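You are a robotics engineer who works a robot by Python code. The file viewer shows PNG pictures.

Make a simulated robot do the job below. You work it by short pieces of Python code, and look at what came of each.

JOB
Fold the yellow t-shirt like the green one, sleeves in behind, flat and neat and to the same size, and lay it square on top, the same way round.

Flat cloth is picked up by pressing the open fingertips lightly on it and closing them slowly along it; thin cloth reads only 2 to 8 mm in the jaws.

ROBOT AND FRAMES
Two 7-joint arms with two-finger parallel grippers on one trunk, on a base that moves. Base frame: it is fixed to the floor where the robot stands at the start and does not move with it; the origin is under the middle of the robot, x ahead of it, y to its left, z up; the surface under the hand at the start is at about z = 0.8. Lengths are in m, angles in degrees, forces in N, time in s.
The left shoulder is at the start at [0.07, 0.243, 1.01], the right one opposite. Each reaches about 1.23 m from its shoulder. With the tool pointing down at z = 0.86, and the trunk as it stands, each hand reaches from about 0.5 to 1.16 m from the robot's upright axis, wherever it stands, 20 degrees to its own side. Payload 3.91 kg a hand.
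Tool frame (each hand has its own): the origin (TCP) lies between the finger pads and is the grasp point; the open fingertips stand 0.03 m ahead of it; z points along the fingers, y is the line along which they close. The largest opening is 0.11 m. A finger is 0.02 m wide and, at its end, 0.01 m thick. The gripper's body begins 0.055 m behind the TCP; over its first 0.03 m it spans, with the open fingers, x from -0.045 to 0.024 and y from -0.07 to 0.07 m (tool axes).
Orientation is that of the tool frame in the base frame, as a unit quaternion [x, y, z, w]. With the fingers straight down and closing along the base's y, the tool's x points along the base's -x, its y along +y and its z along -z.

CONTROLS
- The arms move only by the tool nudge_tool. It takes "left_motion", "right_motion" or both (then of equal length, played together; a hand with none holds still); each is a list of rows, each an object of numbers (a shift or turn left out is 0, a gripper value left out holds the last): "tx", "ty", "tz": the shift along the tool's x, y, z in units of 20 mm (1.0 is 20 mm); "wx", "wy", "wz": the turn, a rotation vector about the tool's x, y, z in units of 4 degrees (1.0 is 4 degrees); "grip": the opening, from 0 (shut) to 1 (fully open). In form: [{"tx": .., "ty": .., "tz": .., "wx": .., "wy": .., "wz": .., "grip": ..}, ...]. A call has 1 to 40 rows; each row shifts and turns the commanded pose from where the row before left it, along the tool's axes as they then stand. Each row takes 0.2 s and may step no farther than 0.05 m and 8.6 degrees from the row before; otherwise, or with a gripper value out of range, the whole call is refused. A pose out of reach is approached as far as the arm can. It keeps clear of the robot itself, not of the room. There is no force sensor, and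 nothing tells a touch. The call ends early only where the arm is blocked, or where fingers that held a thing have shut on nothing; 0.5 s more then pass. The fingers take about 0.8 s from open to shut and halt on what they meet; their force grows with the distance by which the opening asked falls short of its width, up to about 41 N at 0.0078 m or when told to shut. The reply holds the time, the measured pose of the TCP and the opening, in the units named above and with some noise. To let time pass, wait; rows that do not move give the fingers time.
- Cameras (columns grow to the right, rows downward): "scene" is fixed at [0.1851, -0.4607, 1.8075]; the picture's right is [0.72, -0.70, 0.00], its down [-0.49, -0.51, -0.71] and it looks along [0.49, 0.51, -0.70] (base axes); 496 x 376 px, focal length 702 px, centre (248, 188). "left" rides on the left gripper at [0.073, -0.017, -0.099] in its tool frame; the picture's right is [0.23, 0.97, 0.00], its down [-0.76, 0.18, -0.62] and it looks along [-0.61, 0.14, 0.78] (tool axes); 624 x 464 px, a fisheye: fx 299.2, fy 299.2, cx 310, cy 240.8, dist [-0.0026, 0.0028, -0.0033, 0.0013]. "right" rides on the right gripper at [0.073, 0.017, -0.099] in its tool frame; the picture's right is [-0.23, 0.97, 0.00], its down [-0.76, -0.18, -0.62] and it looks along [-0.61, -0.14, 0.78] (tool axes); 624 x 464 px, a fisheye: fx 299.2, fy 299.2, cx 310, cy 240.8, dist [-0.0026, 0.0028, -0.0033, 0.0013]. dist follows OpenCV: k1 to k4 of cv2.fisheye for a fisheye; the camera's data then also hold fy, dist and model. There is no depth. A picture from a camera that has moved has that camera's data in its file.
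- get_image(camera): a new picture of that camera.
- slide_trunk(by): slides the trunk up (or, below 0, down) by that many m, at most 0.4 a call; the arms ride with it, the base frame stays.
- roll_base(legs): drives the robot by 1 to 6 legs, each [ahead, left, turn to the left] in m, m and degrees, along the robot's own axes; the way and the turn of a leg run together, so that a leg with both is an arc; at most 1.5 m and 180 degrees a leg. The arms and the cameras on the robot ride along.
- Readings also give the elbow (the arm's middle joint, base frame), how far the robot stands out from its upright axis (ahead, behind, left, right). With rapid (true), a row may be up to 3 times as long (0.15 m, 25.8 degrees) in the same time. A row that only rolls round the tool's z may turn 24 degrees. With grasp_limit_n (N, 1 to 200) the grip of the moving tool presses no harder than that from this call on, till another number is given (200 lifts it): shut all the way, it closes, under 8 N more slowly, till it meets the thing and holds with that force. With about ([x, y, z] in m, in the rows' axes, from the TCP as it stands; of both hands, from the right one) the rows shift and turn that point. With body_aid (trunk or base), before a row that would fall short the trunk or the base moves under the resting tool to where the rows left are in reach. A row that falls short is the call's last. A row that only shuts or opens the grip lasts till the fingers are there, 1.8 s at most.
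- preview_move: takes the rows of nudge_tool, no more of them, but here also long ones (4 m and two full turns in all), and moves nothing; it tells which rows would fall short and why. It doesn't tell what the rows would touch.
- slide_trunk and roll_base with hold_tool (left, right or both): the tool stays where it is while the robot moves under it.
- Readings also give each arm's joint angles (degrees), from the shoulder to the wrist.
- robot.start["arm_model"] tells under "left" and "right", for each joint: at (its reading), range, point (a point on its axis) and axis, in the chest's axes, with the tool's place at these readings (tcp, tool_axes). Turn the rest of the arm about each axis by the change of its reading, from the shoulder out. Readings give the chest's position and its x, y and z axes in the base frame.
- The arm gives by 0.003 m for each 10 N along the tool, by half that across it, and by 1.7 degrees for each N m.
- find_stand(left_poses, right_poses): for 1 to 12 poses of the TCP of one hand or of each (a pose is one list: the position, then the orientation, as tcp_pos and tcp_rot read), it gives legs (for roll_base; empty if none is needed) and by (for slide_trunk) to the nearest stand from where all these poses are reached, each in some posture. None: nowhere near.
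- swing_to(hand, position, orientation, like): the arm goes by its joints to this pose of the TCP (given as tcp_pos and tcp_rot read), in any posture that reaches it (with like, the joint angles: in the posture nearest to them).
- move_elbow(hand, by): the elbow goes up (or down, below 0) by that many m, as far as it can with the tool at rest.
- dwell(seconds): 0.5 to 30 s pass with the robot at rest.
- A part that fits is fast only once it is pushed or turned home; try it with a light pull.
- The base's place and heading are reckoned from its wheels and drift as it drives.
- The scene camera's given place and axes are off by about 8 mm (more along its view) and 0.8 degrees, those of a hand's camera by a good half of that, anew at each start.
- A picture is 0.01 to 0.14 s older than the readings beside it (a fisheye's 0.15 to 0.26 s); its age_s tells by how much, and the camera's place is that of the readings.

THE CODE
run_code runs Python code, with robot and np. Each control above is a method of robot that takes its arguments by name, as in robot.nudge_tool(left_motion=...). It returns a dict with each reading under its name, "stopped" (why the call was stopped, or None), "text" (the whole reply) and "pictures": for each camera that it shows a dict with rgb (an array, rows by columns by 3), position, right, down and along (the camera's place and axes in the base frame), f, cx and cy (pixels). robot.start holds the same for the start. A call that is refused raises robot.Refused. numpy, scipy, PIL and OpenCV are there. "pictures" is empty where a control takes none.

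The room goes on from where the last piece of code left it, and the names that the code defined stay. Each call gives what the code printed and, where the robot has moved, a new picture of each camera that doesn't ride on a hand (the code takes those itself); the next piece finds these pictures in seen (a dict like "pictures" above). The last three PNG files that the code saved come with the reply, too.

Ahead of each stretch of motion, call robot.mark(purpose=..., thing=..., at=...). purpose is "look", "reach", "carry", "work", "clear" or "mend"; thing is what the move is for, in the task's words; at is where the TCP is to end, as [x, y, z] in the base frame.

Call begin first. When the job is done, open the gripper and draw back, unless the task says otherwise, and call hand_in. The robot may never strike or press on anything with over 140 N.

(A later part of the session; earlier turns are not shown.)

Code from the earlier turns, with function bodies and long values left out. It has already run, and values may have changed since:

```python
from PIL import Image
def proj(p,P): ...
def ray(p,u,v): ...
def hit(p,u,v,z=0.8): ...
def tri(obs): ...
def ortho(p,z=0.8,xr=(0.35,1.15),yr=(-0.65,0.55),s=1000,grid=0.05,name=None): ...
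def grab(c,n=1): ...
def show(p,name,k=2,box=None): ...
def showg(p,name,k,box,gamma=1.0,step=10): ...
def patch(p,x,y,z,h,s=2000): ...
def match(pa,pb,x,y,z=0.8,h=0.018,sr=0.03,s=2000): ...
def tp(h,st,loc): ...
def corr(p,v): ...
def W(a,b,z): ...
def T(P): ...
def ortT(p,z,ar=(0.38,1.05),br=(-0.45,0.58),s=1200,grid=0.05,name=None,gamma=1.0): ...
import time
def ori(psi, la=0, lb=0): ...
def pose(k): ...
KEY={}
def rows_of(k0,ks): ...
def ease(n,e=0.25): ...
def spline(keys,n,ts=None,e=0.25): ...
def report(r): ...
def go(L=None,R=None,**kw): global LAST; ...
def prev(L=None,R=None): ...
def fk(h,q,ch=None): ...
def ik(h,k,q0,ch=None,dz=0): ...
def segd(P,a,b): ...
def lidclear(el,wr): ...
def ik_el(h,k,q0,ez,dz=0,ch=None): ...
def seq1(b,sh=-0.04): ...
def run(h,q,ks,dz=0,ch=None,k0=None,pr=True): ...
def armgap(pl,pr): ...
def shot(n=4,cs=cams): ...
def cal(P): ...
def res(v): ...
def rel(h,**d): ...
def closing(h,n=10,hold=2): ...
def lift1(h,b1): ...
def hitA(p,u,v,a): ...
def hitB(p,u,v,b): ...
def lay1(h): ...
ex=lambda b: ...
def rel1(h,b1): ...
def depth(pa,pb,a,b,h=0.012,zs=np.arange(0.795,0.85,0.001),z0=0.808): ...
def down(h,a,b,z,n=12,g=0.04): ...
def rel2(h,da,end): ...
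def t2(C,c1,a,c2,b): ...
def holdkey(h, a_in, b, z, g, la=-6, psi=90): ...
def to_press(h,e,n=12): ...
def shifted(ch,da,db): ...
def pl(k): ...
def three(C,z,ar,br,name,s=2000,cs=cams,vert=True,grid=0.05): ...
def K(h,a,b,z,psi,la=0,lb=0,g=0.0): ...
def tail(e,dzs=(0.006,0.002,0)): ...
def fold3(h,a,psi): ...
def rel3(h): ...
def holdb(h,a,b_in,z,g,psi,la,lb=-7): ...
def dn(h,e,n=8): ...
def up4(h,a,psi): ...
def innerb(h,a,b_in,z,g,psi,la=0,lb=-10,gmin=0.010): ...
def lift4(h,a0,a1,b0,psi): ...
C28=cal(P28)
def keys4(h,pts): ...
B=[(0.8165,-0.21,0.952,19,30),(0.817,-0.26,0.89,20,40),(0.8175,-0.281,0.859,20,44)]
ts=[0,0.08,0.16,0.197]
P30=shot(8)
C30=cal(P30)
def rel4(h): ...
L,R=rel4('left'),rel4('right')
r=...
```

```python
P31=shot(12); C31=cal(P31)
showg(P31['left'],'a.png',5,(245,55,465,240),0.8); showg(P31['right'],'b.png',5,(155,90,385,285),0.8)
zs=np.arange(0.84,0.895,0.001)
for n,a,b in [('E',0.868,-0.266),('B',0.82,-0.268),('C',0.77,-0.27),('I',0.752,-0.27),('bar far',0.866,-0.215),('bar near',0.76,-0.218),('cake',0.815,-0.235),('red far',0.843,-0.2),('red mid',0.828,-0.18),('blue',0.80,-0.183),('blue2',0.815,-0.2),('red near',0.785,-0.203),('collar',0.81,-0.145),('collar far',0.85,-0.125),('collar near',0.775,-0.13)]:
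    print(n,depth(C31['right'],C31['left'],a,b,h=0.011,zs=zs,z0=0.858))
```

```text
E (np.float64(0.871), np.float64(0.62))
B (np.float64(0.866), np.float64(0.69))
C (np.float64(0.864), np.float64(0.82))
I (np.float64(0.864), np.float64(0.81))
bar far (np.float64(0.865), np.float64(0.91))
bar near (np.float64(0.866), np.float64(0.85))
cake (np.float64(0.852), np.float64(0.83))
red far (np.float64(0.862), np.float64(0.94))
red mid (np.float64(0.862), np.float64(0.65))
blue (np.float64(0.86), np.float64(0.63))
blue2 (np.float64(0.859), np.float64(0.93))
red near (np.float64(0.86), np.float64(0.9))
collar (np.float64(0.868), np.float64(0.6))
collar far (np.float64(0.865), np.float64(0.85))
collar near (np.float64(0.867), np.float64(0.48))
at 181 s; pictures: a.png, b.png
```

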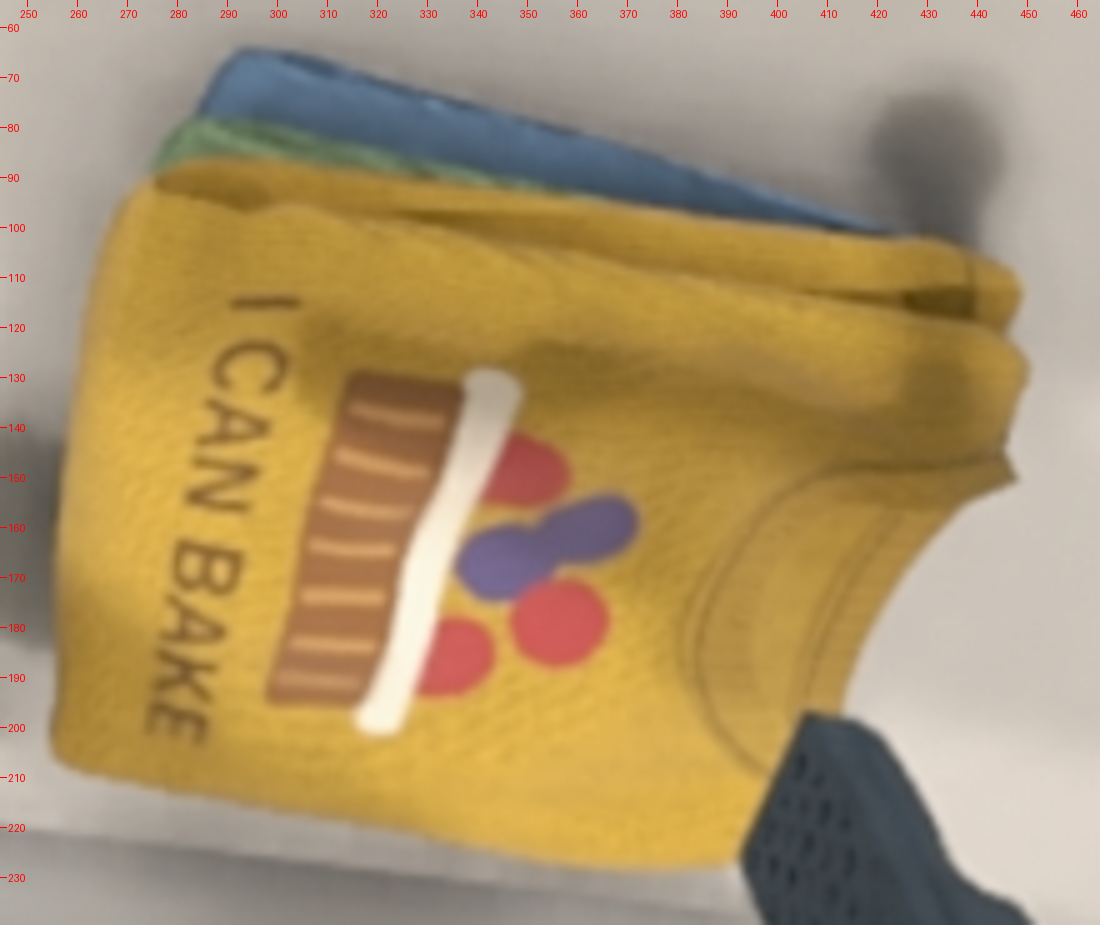

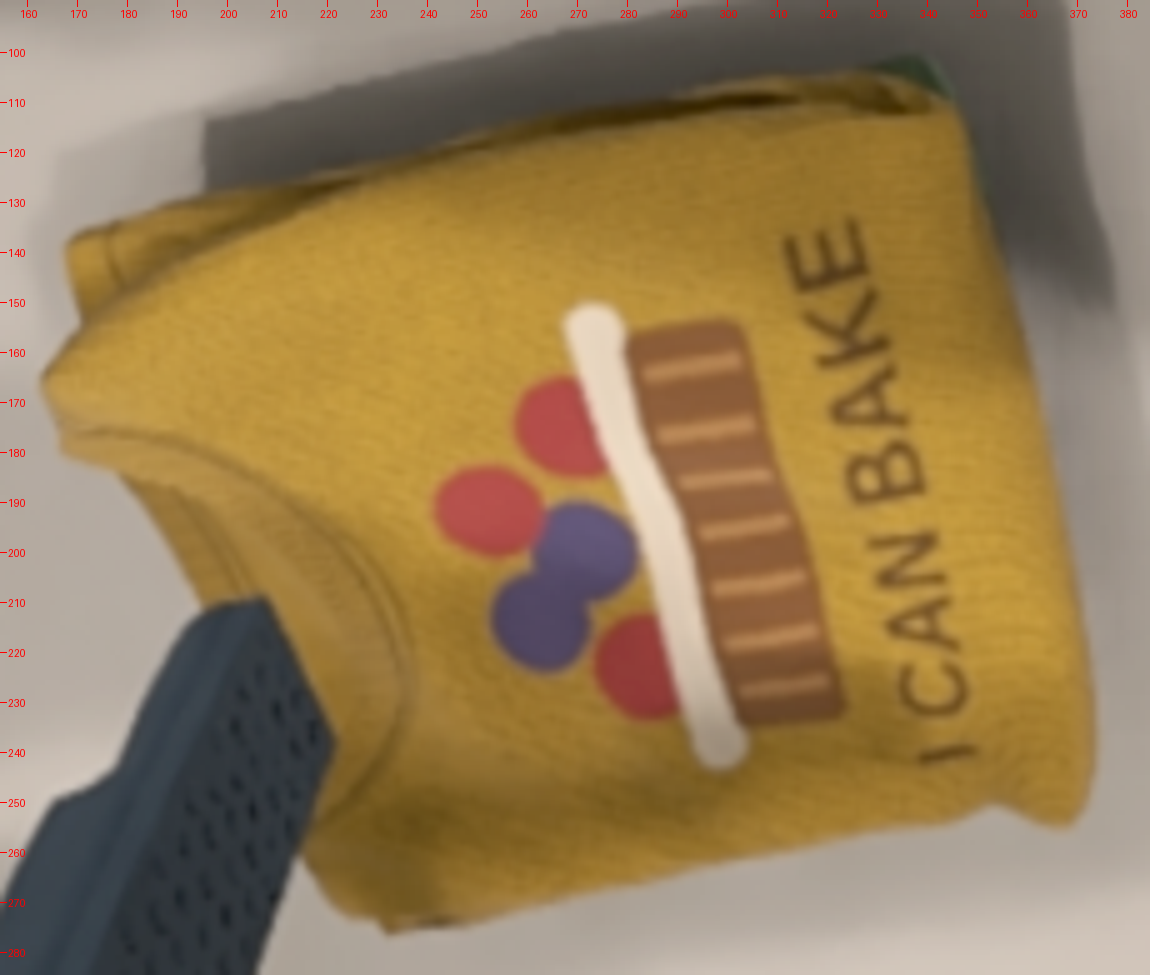

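```python
def tv(*o):
    X,e=tri(list(o)); return T(X).round(4),round(max(e)*1000,1)
print('far shoulder',tv((C30['right'],163,174),(C31['right'],162.5,166)))
print('far hem',tv((C30['right'],179,143),(C31['right'],167.5,138)))
print('near shoulder',tv((C30['left'],448,148),(C31['left'],450,128)))
print('near hem',tv((C30['left'],450,131),(C31['left'],448,112)))
print('near collar tip',tv((C30['left'],418,181),(C31['left'],447.5,150)))
print('near fold',tv((C31['left'],272,92),(C31['right'],369,254)))
print('far fold',tv((C31['left'],255,205),(C31['right'],346,112)))
print('near sh2',tv((C31['left'],447,122),(C31['right'],224,273)))
print('bar ends',tv((C31['left'],343,131),(C31['right'],298.5,240)),tv((C31['left'],320.5,198.5),(C31['right'],272.5,153)))
# far ridge: left-view silhouette against the right-view edge
for uv in [(280,212),(310,218),(340,224),(365,228),(385,228)]:
    print(uv,[hitA(C31['left'],*uv,a).round(3) for a in (0.89,0.9)])
for uv in [(330,113),(290,115),(250,122),(215,131),(190,142)]:
    print(uv,[T(hit(C31['right'],*uv,z)).round(3) for z in (0.86,0.875)])
print(T(C31['left']['position']),T(C31['right']['position']))
show(P31['scene'],'a.png',8,(380,320,496,376))
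```

```text
far shoulder (array([ 0.8872, -0.088 ,  0.874 ]), np.float64(0.6))
far hem (array([ 0.9138, -0.0923,  0.8523]), np.float64(0.5))
near shoulder (array([ 0.7265, -0.1047,  0.8616]), np.float64(0.1))
near hem (array([ 0.7116, -0.1126,  0.8535]), np.float64(0.1))
near collar tip (array([ 0.7675, -0.0918,  0.8599]), np.float64(11.6))
near fold (array([ 0.7357, -0.2992,  0.8659]), np.float64(2.0))
far fold (array([ 0.8956, -0.2965,  0.863 ]), np.float64(0.1))
near sh2 (array([ 0.7232, -0.1053,  0.8567]), np.float64(3.0))
bar ends (array([ 0.7647, -0.2209,  0.8652]), np.float64(1.1)) (array([ 0.8683, -0.2164,  0.8632]), np.float64(0.3))
(280, 212) [array([ 0.89 , -0.265,  0.875]), array([ 0.9  , -0.263,  0.866])]
(310, 218) [array([ 0.89 , -0.226,  0.879]), array([ 0.9  , -0.223,  0.87 ])]
(340, 224) [array([ 0.89 , -0.186,  0.883]), array([ 0.9  , -0.181,  0.874])]
(365, 228) [array([ 0.89 , -0.15 ,  0.884]), array([ 0.9  , -0.144,  0.875])]
(385, 228) [array([ 0.89 , -0.118,  0.879]), array([ 0.9  , -0.111,  0.87 ])]
(330, 113) [array([ 0.897, -0.281,  0.86 ]), array([ 0.898, -0.282,  0.875])]
(290, 115) [array([ 0.902, -0.242,  0.86 ]), array([ 0.904, -0.246,  0.875])]
(250, 122) [array([ 0.905, -0.2  ,  0.86 ]), array([ 0.906, -0.206,  0.875])]
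(215, 131) [array([ 0.905, -0.159,  0.86 ]), array([ 0.907, -0.167,  0.875])]
(190, 142) [array([ 0.902, -0.125,  0.86 ]), array([ 0.903, -0.135,  0.875])]
[ 0.61340375 -0.31140713  1.1284633 ] [ 0.92847985 -0.30745692  1.1531123 ]
at 181 s; pictures: a.png
```

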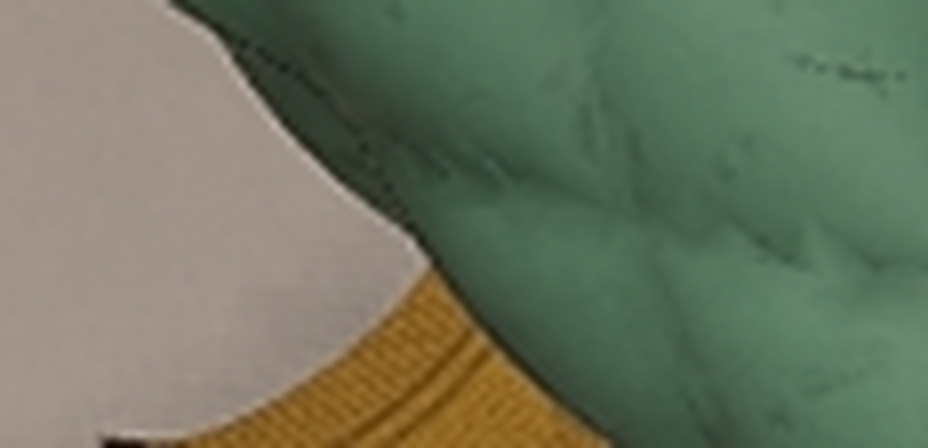

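```python
g=0.028
L=spline([KEY['left'],K('left',0.69,-0.17,0.94,180,8,0,0.045),K('left',0.686,-0.138,0.87,180,7,0,g),K('left',0.692,-0.136,0.8445,180,6,0,g)],14,[0,0.5,0.82,1])
L+=spline([L[-1],K('left',0.7165,-0.136,0.8445,180,6,0,g)],7,e=0.4)
R=spline([KEY['right'],K('right',0.85,-0.37,1.05,0,8,8,0.10)],14)
R+=[R[-1]]*7
r=prev(L,R)
if 'every row' in r['text']:
    robot.mark(purpose='mend',thing='yellow t-shirt, flared hem corner',at=[float(x) for x in pose(L[-1])[0]])
    r=go(L,R)
    time.sleep(0.3); P32=shot(3); C32=cal(P32)
    show(P32['left'],'a.png'); show(P32['right'],'b.png')
```

```text
every row is in reach
stopped None t 185.6
left tip [ 0.7158 -0.1359  0.8449] err mm [-1.9 -0.8  2.2] rot [0.2 0.1 0.1] grip 0.0264 elbow [0.562, 0.216, 1.214] q [89.4, 19.0, -106.7, 102.7, 79.1, -71.8, 75.7]
right tip [ 0.8488 -0.3704  1.0508] err mm [-2.6 -1.4  1.8] rot [-0.3  0.4  0.2] grip 0.1003 elbow [0.34, -0.862, 1.223] q [87.5, 60.2, -81.9, 105.2, -92.6, 84.7, 55.0]
at 186 s; pictures: scene, a.png, b.png
```

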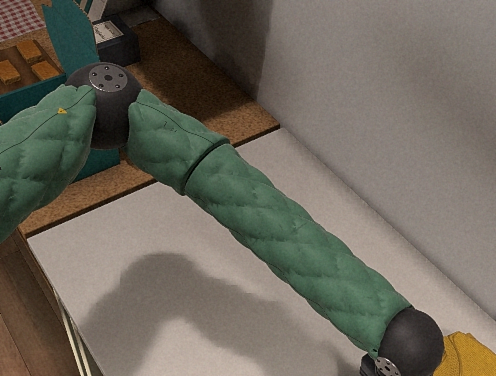

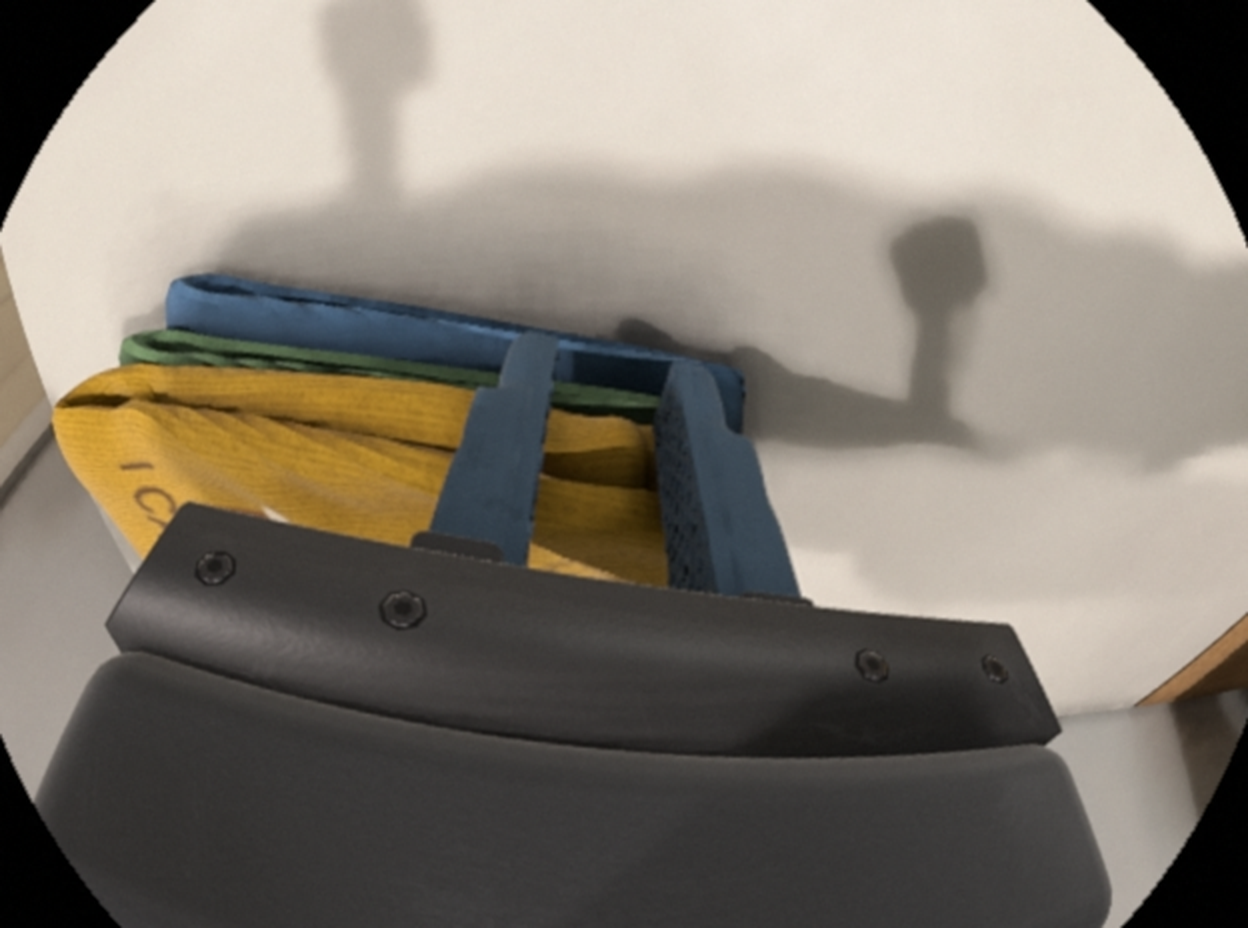

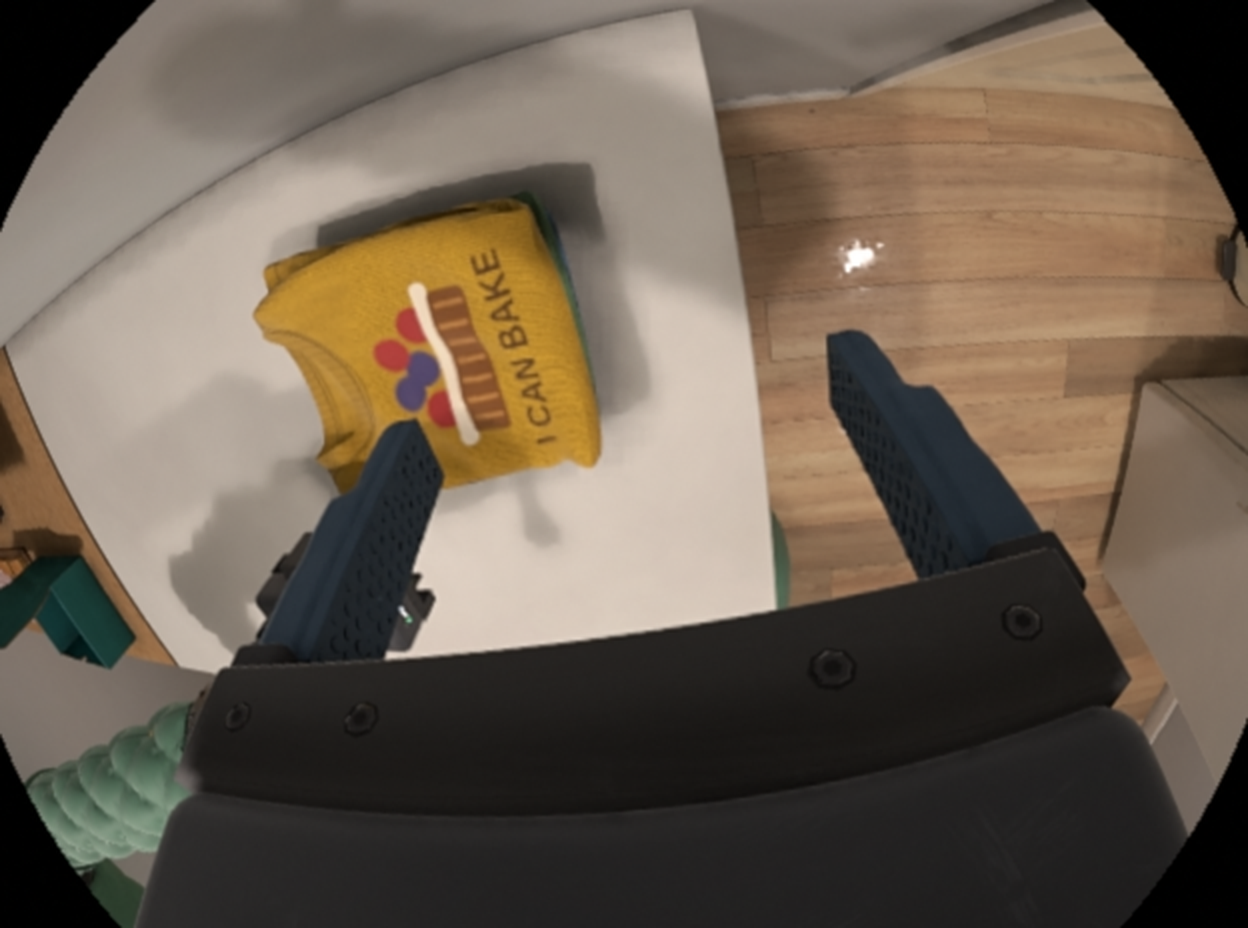

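```python
L=spline([KEY['left'],K('left',0.702,-0.136,0.85,180,6,0,g),K('left',0.70,-0.136,0.89,180,6,0,g),K('left',0.745,-0.133,0.945,180,5,0,g)],11,[0,0.2,0.55,1])
robot.mark(purpose='mend',thing='yellow t-shirt, flared hem corner',at=[float(x) for x in pose(L[-1])[0]])
r=go(L,None)
time.sleep(0.4); P33=shot(6); C33=cal(P33)
show(P33['left'],'a.png')
ims=[ortT(C,0.85,ar=(0.68,0.96),br=(-0.34,-0.04),s=2000,grid=0.02,gamma=0.8) for C in [C31['left'],C33['left'],C31['right'],C33['right']]]
o=Image.new('RGB',(ims[0].width*2,ims[0].height*2))
for i,im in enumerate(ims): o.paste(im,((i%2)*im.width,(i//2)*im.height))
o.save('b.png')
print(T(C33['left']['position']),T(C33['right']['position']))
print('floor line',T(hit(C33['right'],380,52,0.0)),T(hit(C33['right'],410,49,0.0)),'table back',T(hit(C33['right'],300,14,0.8)))
```

```text
stopped None t 188.4
left tip [ 0.7449 -0.1333  0.9451] err mm [-1.3 -1.3  1.9] rot [0.1 0.  0.1] grip 0.0264 elbow [0.56, 0.218, 1.266] q [95.1, 19.3, -102.0, 100.7, 87.5, -76.9, 71.0]
right tip [ 0.8488 -0.3704  1.0508] err mm [-2.6 -1.4  1.8] rot [-0.3  0.4  0.2] grip 0.1003 elbow [0.34, -0.862, 1.221] q [87.8, 60.2, -81.8, 105.2, -92.5, 84.9, 55.0]
[ 0.66413041 -0.1473632   1.06813744] [ 0.90425146 -0.40366232  1.18134771]
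floor line [ 0.99134243 -0.4922907   0.        ] [ 0.99113404 -0.60654609  0.        ] table back [ 0.99934458 -0.34802562  0.8       ]
at 188 s; pictures: scene, a.png, b.png
```

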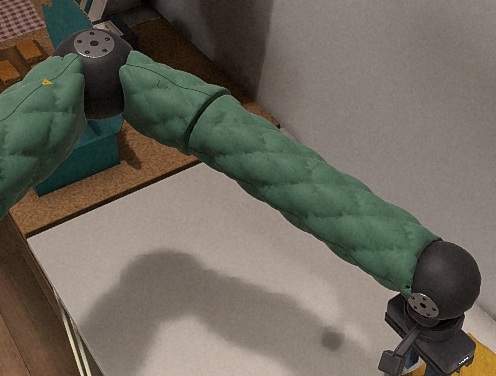

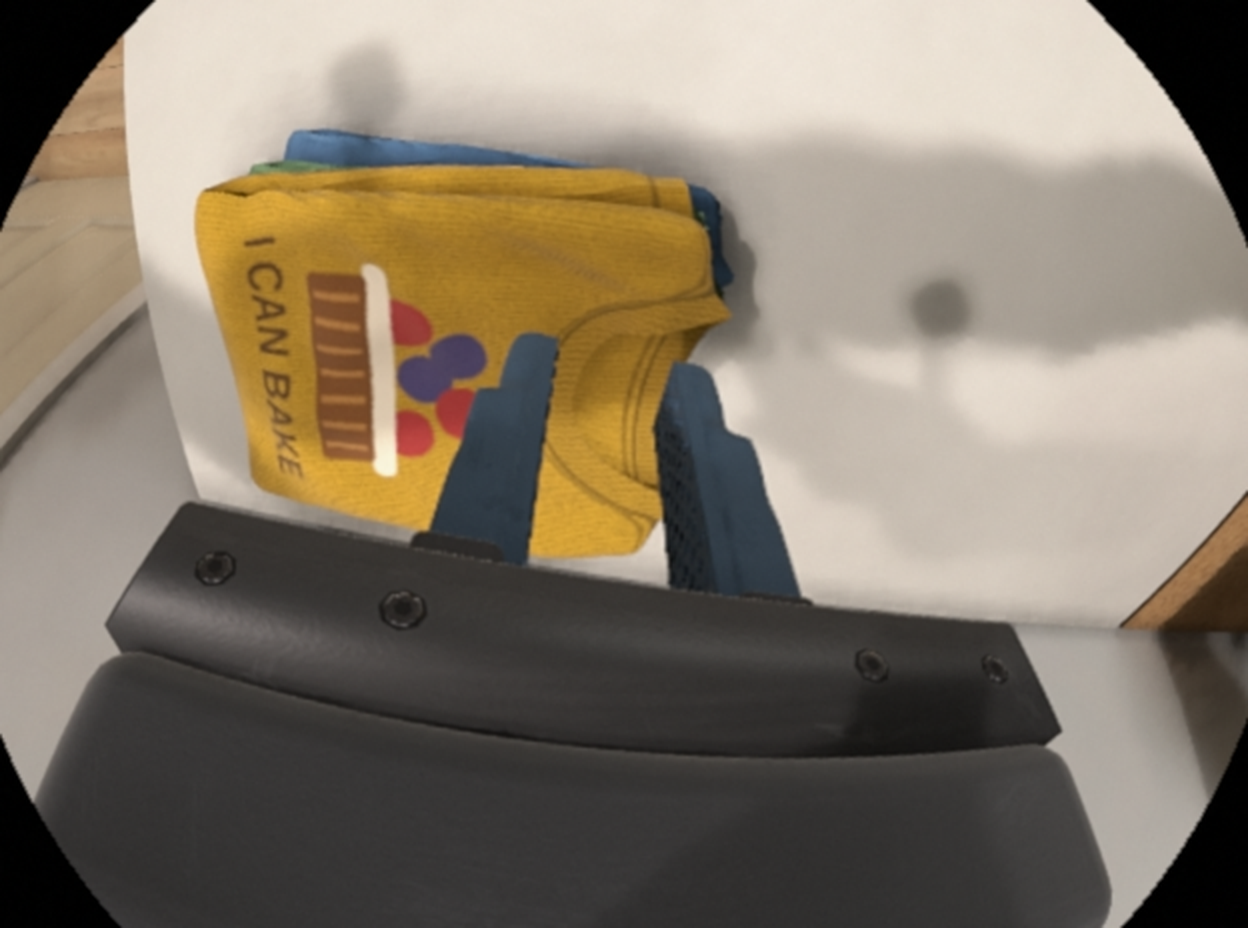

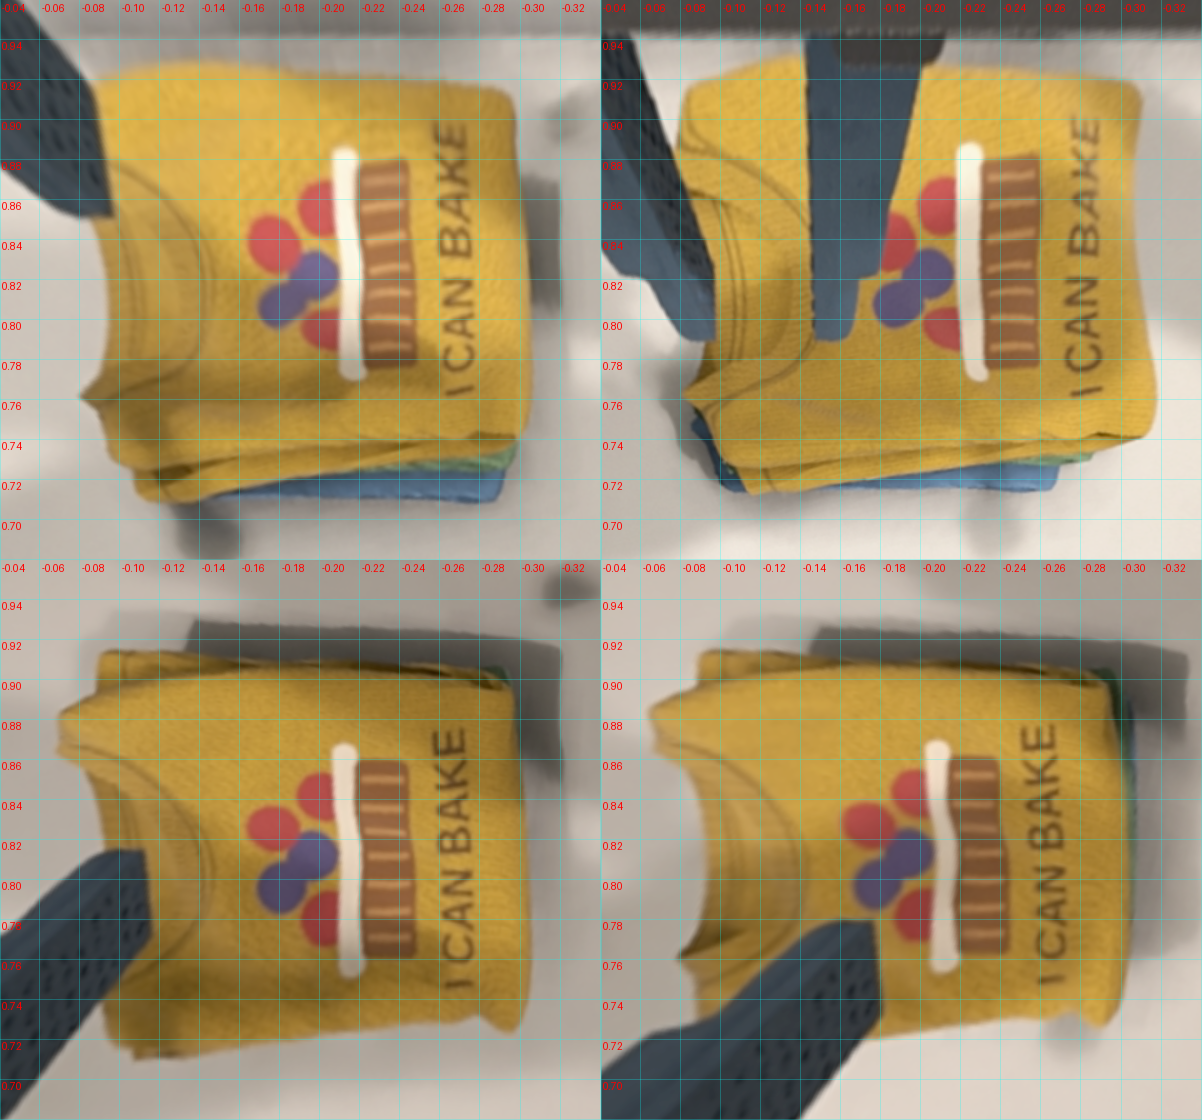

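```python
L=spline([KEY['left'],K('left',0.87,-0.127,0.94,180,4,0,g),K('left',0.927,-0.125,0.895,180,4,0,g),K('left',0.929,-0.125,0.8455,180,3,0,g)],15,[0,0.5,0.8,1])
L+=spline([L[-1],K('left',0.906,-0.125,0.8455,180,-4,0,g)],7,e=0.4)
L+=[L[-1]]*2
L2=spline([L[-1],K('left',0.923,-0.125,0.851,180,2,0,g),K('left',0.923,-0.125,0.90,180,4,0,g),K('left',0.85,-0.125,0.97,180,4,0,0.06),K('left',0.72,-0.12,1.03,180,6,0,0.11)],16,[0,0.14,0.36,0.68,1])
r=prev(L+L2,None)
if 'every row' in r['text']:
    robot.mark(purpose='mend',thing='yellow t-shirt, flared far hem corner',at=[float(x) for x in pose(L[-1])[0]])
    r=go(L,None)
    if not r['stopped']:
        robot.mark(purpose='clear',thing='yellow t-shirt on the green one',at=[float(x) for x in pose(L2[-1])[0]])
        r=go(L2,None)
    time.sleep(0.5); P34=shot(8); C34=cal(P34)
    show(P34['left'],'a.png'); show(P34['right'],'b.png')
    ims=[ortT(C,z,ar=(0.68,0.96),br=(-0.34,-0.04),s=2000,grid=0.02,gamma=0.8) for C,z in [(C28['left'],0.835),(C34['left'],0.858),(C28['right'],0.835),(C34['right'],0.858)]]
    o=Image.new('RGB',(ims[0].width*2,ims[0].height*2))
    for i,im in enumerate(ims): o.paste(im,((i%2)*im.width,(i//2)*im.height))
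    o.save('c.png')
```

```text
every row is in reach
stopped None t 193.3
left tip [ 0.9063 -0.1248  0.8457] err mm [-1.  -0.8  2. ] rot [ 0.1 -0.2  0.2] grip 0.0264 elbow [0.579, 0.105, 1.185] q [86.2, 7.2, -101.8, 64.6, 94.3, -79.3, 46.4]
right tip [ 0.8489 -0.3704  1.0508] err mm [-2.5 -1.5  1.8] rot [-0.3  0.4  0.2] grip 0.1003 elbow [0.34, -0.862, 1.222] q [87.7, 60.2, -81.8, 105.3, -92.6, 84.8, 55.2]
stopped None t 196.9
left tip [ 0.7204 -0.12    1.0304] err mm [-0.8 -1.   2.2] rot [0.  0.  0.2] grip 0.1098 elbow [0.546, 0.245, 1.316] q [100.3, 22.3, -99.1, 105.6, 91.6, -80.4, 72.3]
right tip [ 0.8491 -0.3706  1.0508] err mm [-2.3 -1.7  1.8] rot [-0.2  0.4  0.3] grip 0.1003 elbow [0.34, -0.862, 1.225] q [88.1, 60.2, -82.6, 105.1, -92.4, 84.4, 55.0]
at 197 s; pictures: scene, a.png, b.png, c.png
```

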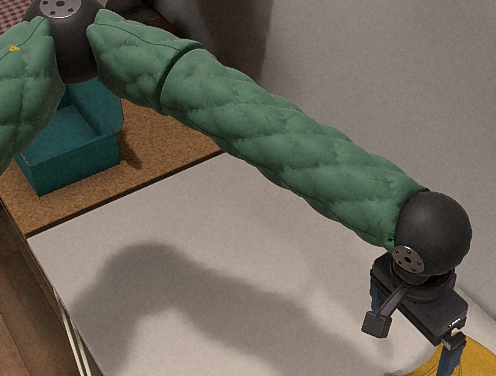

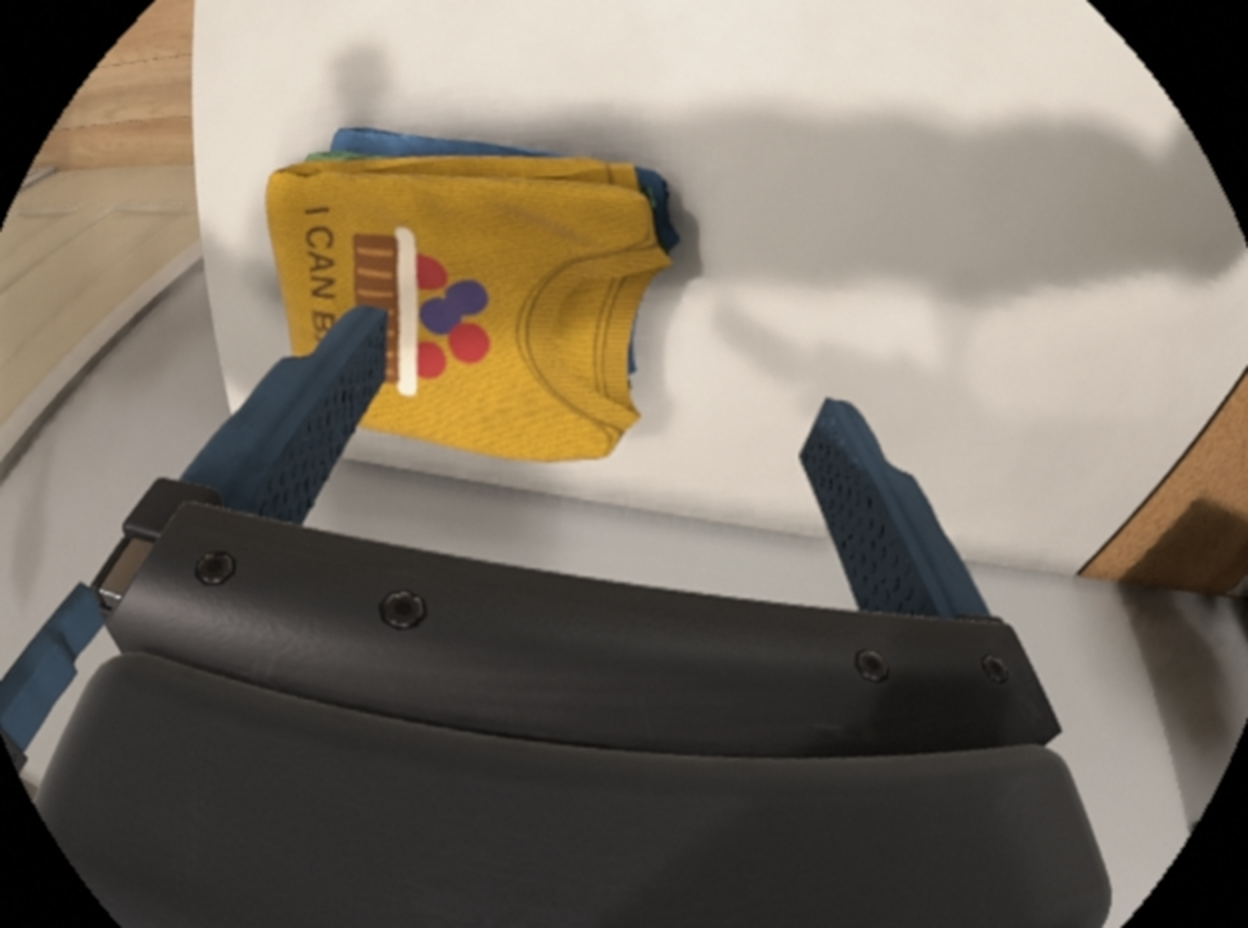

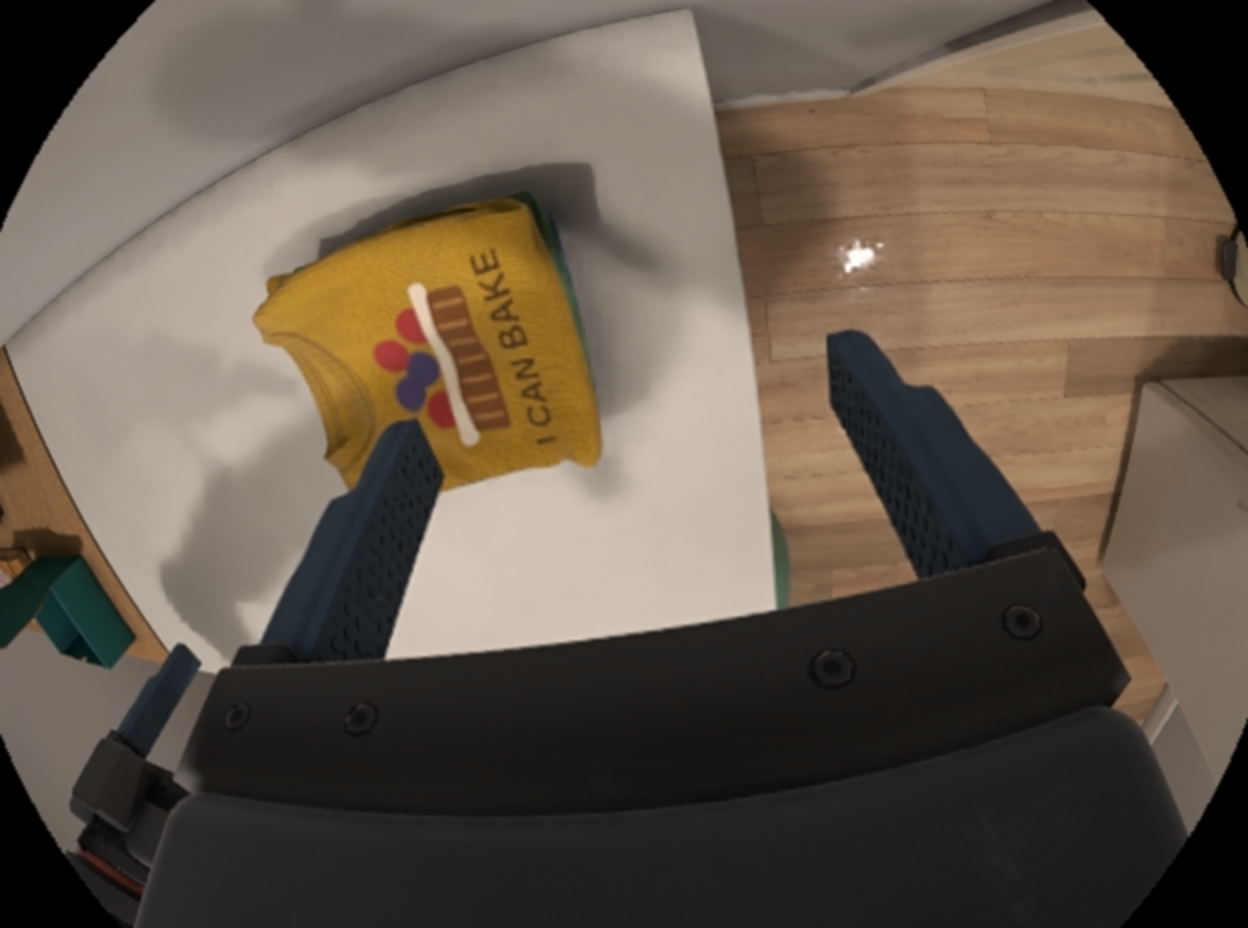

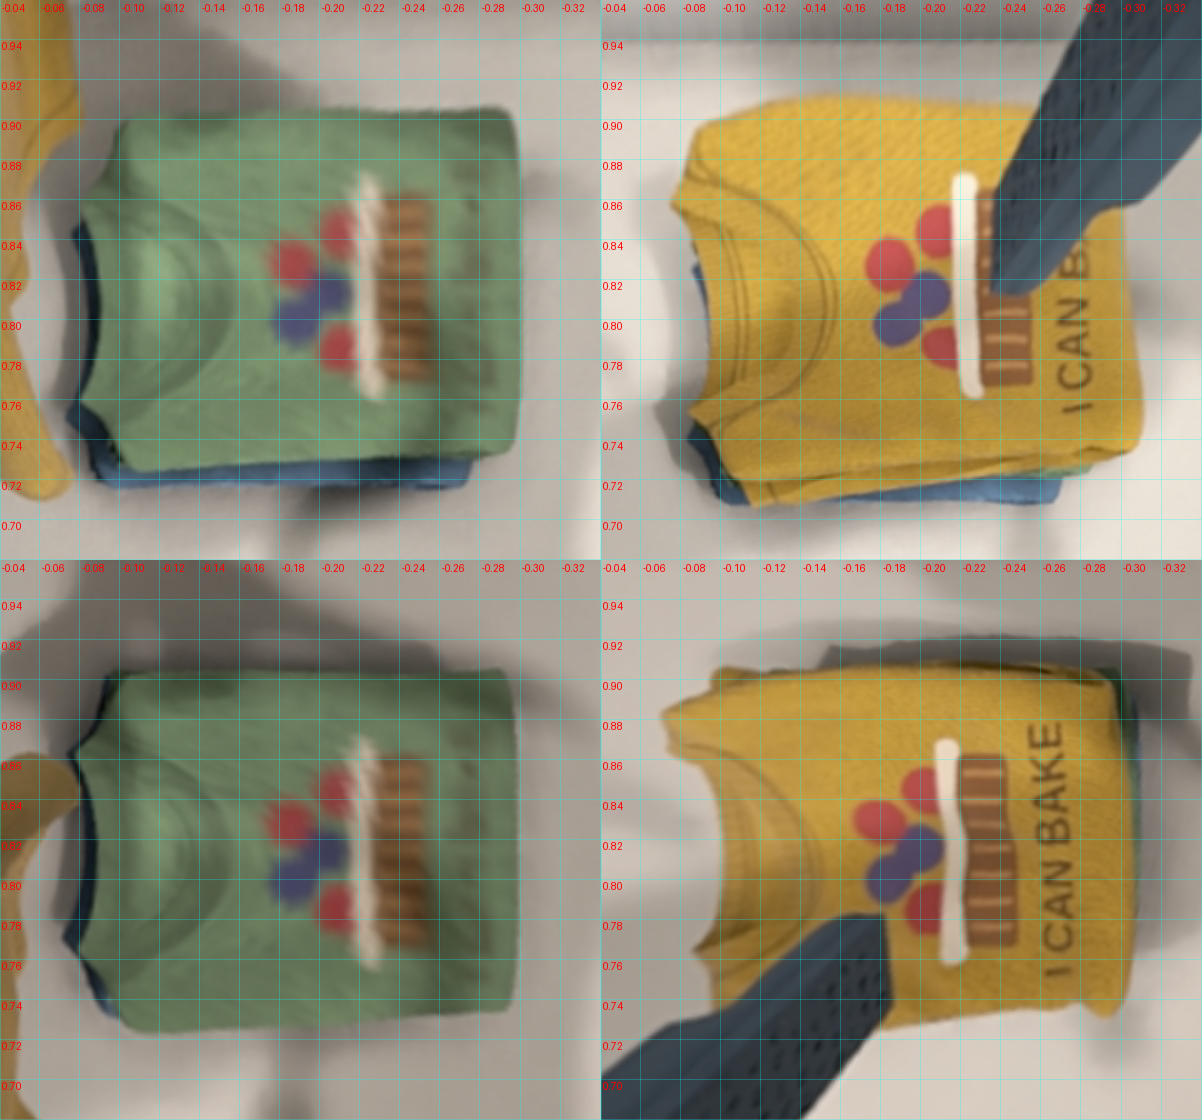

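Request:
hand_in()

```text
Handed in.
```

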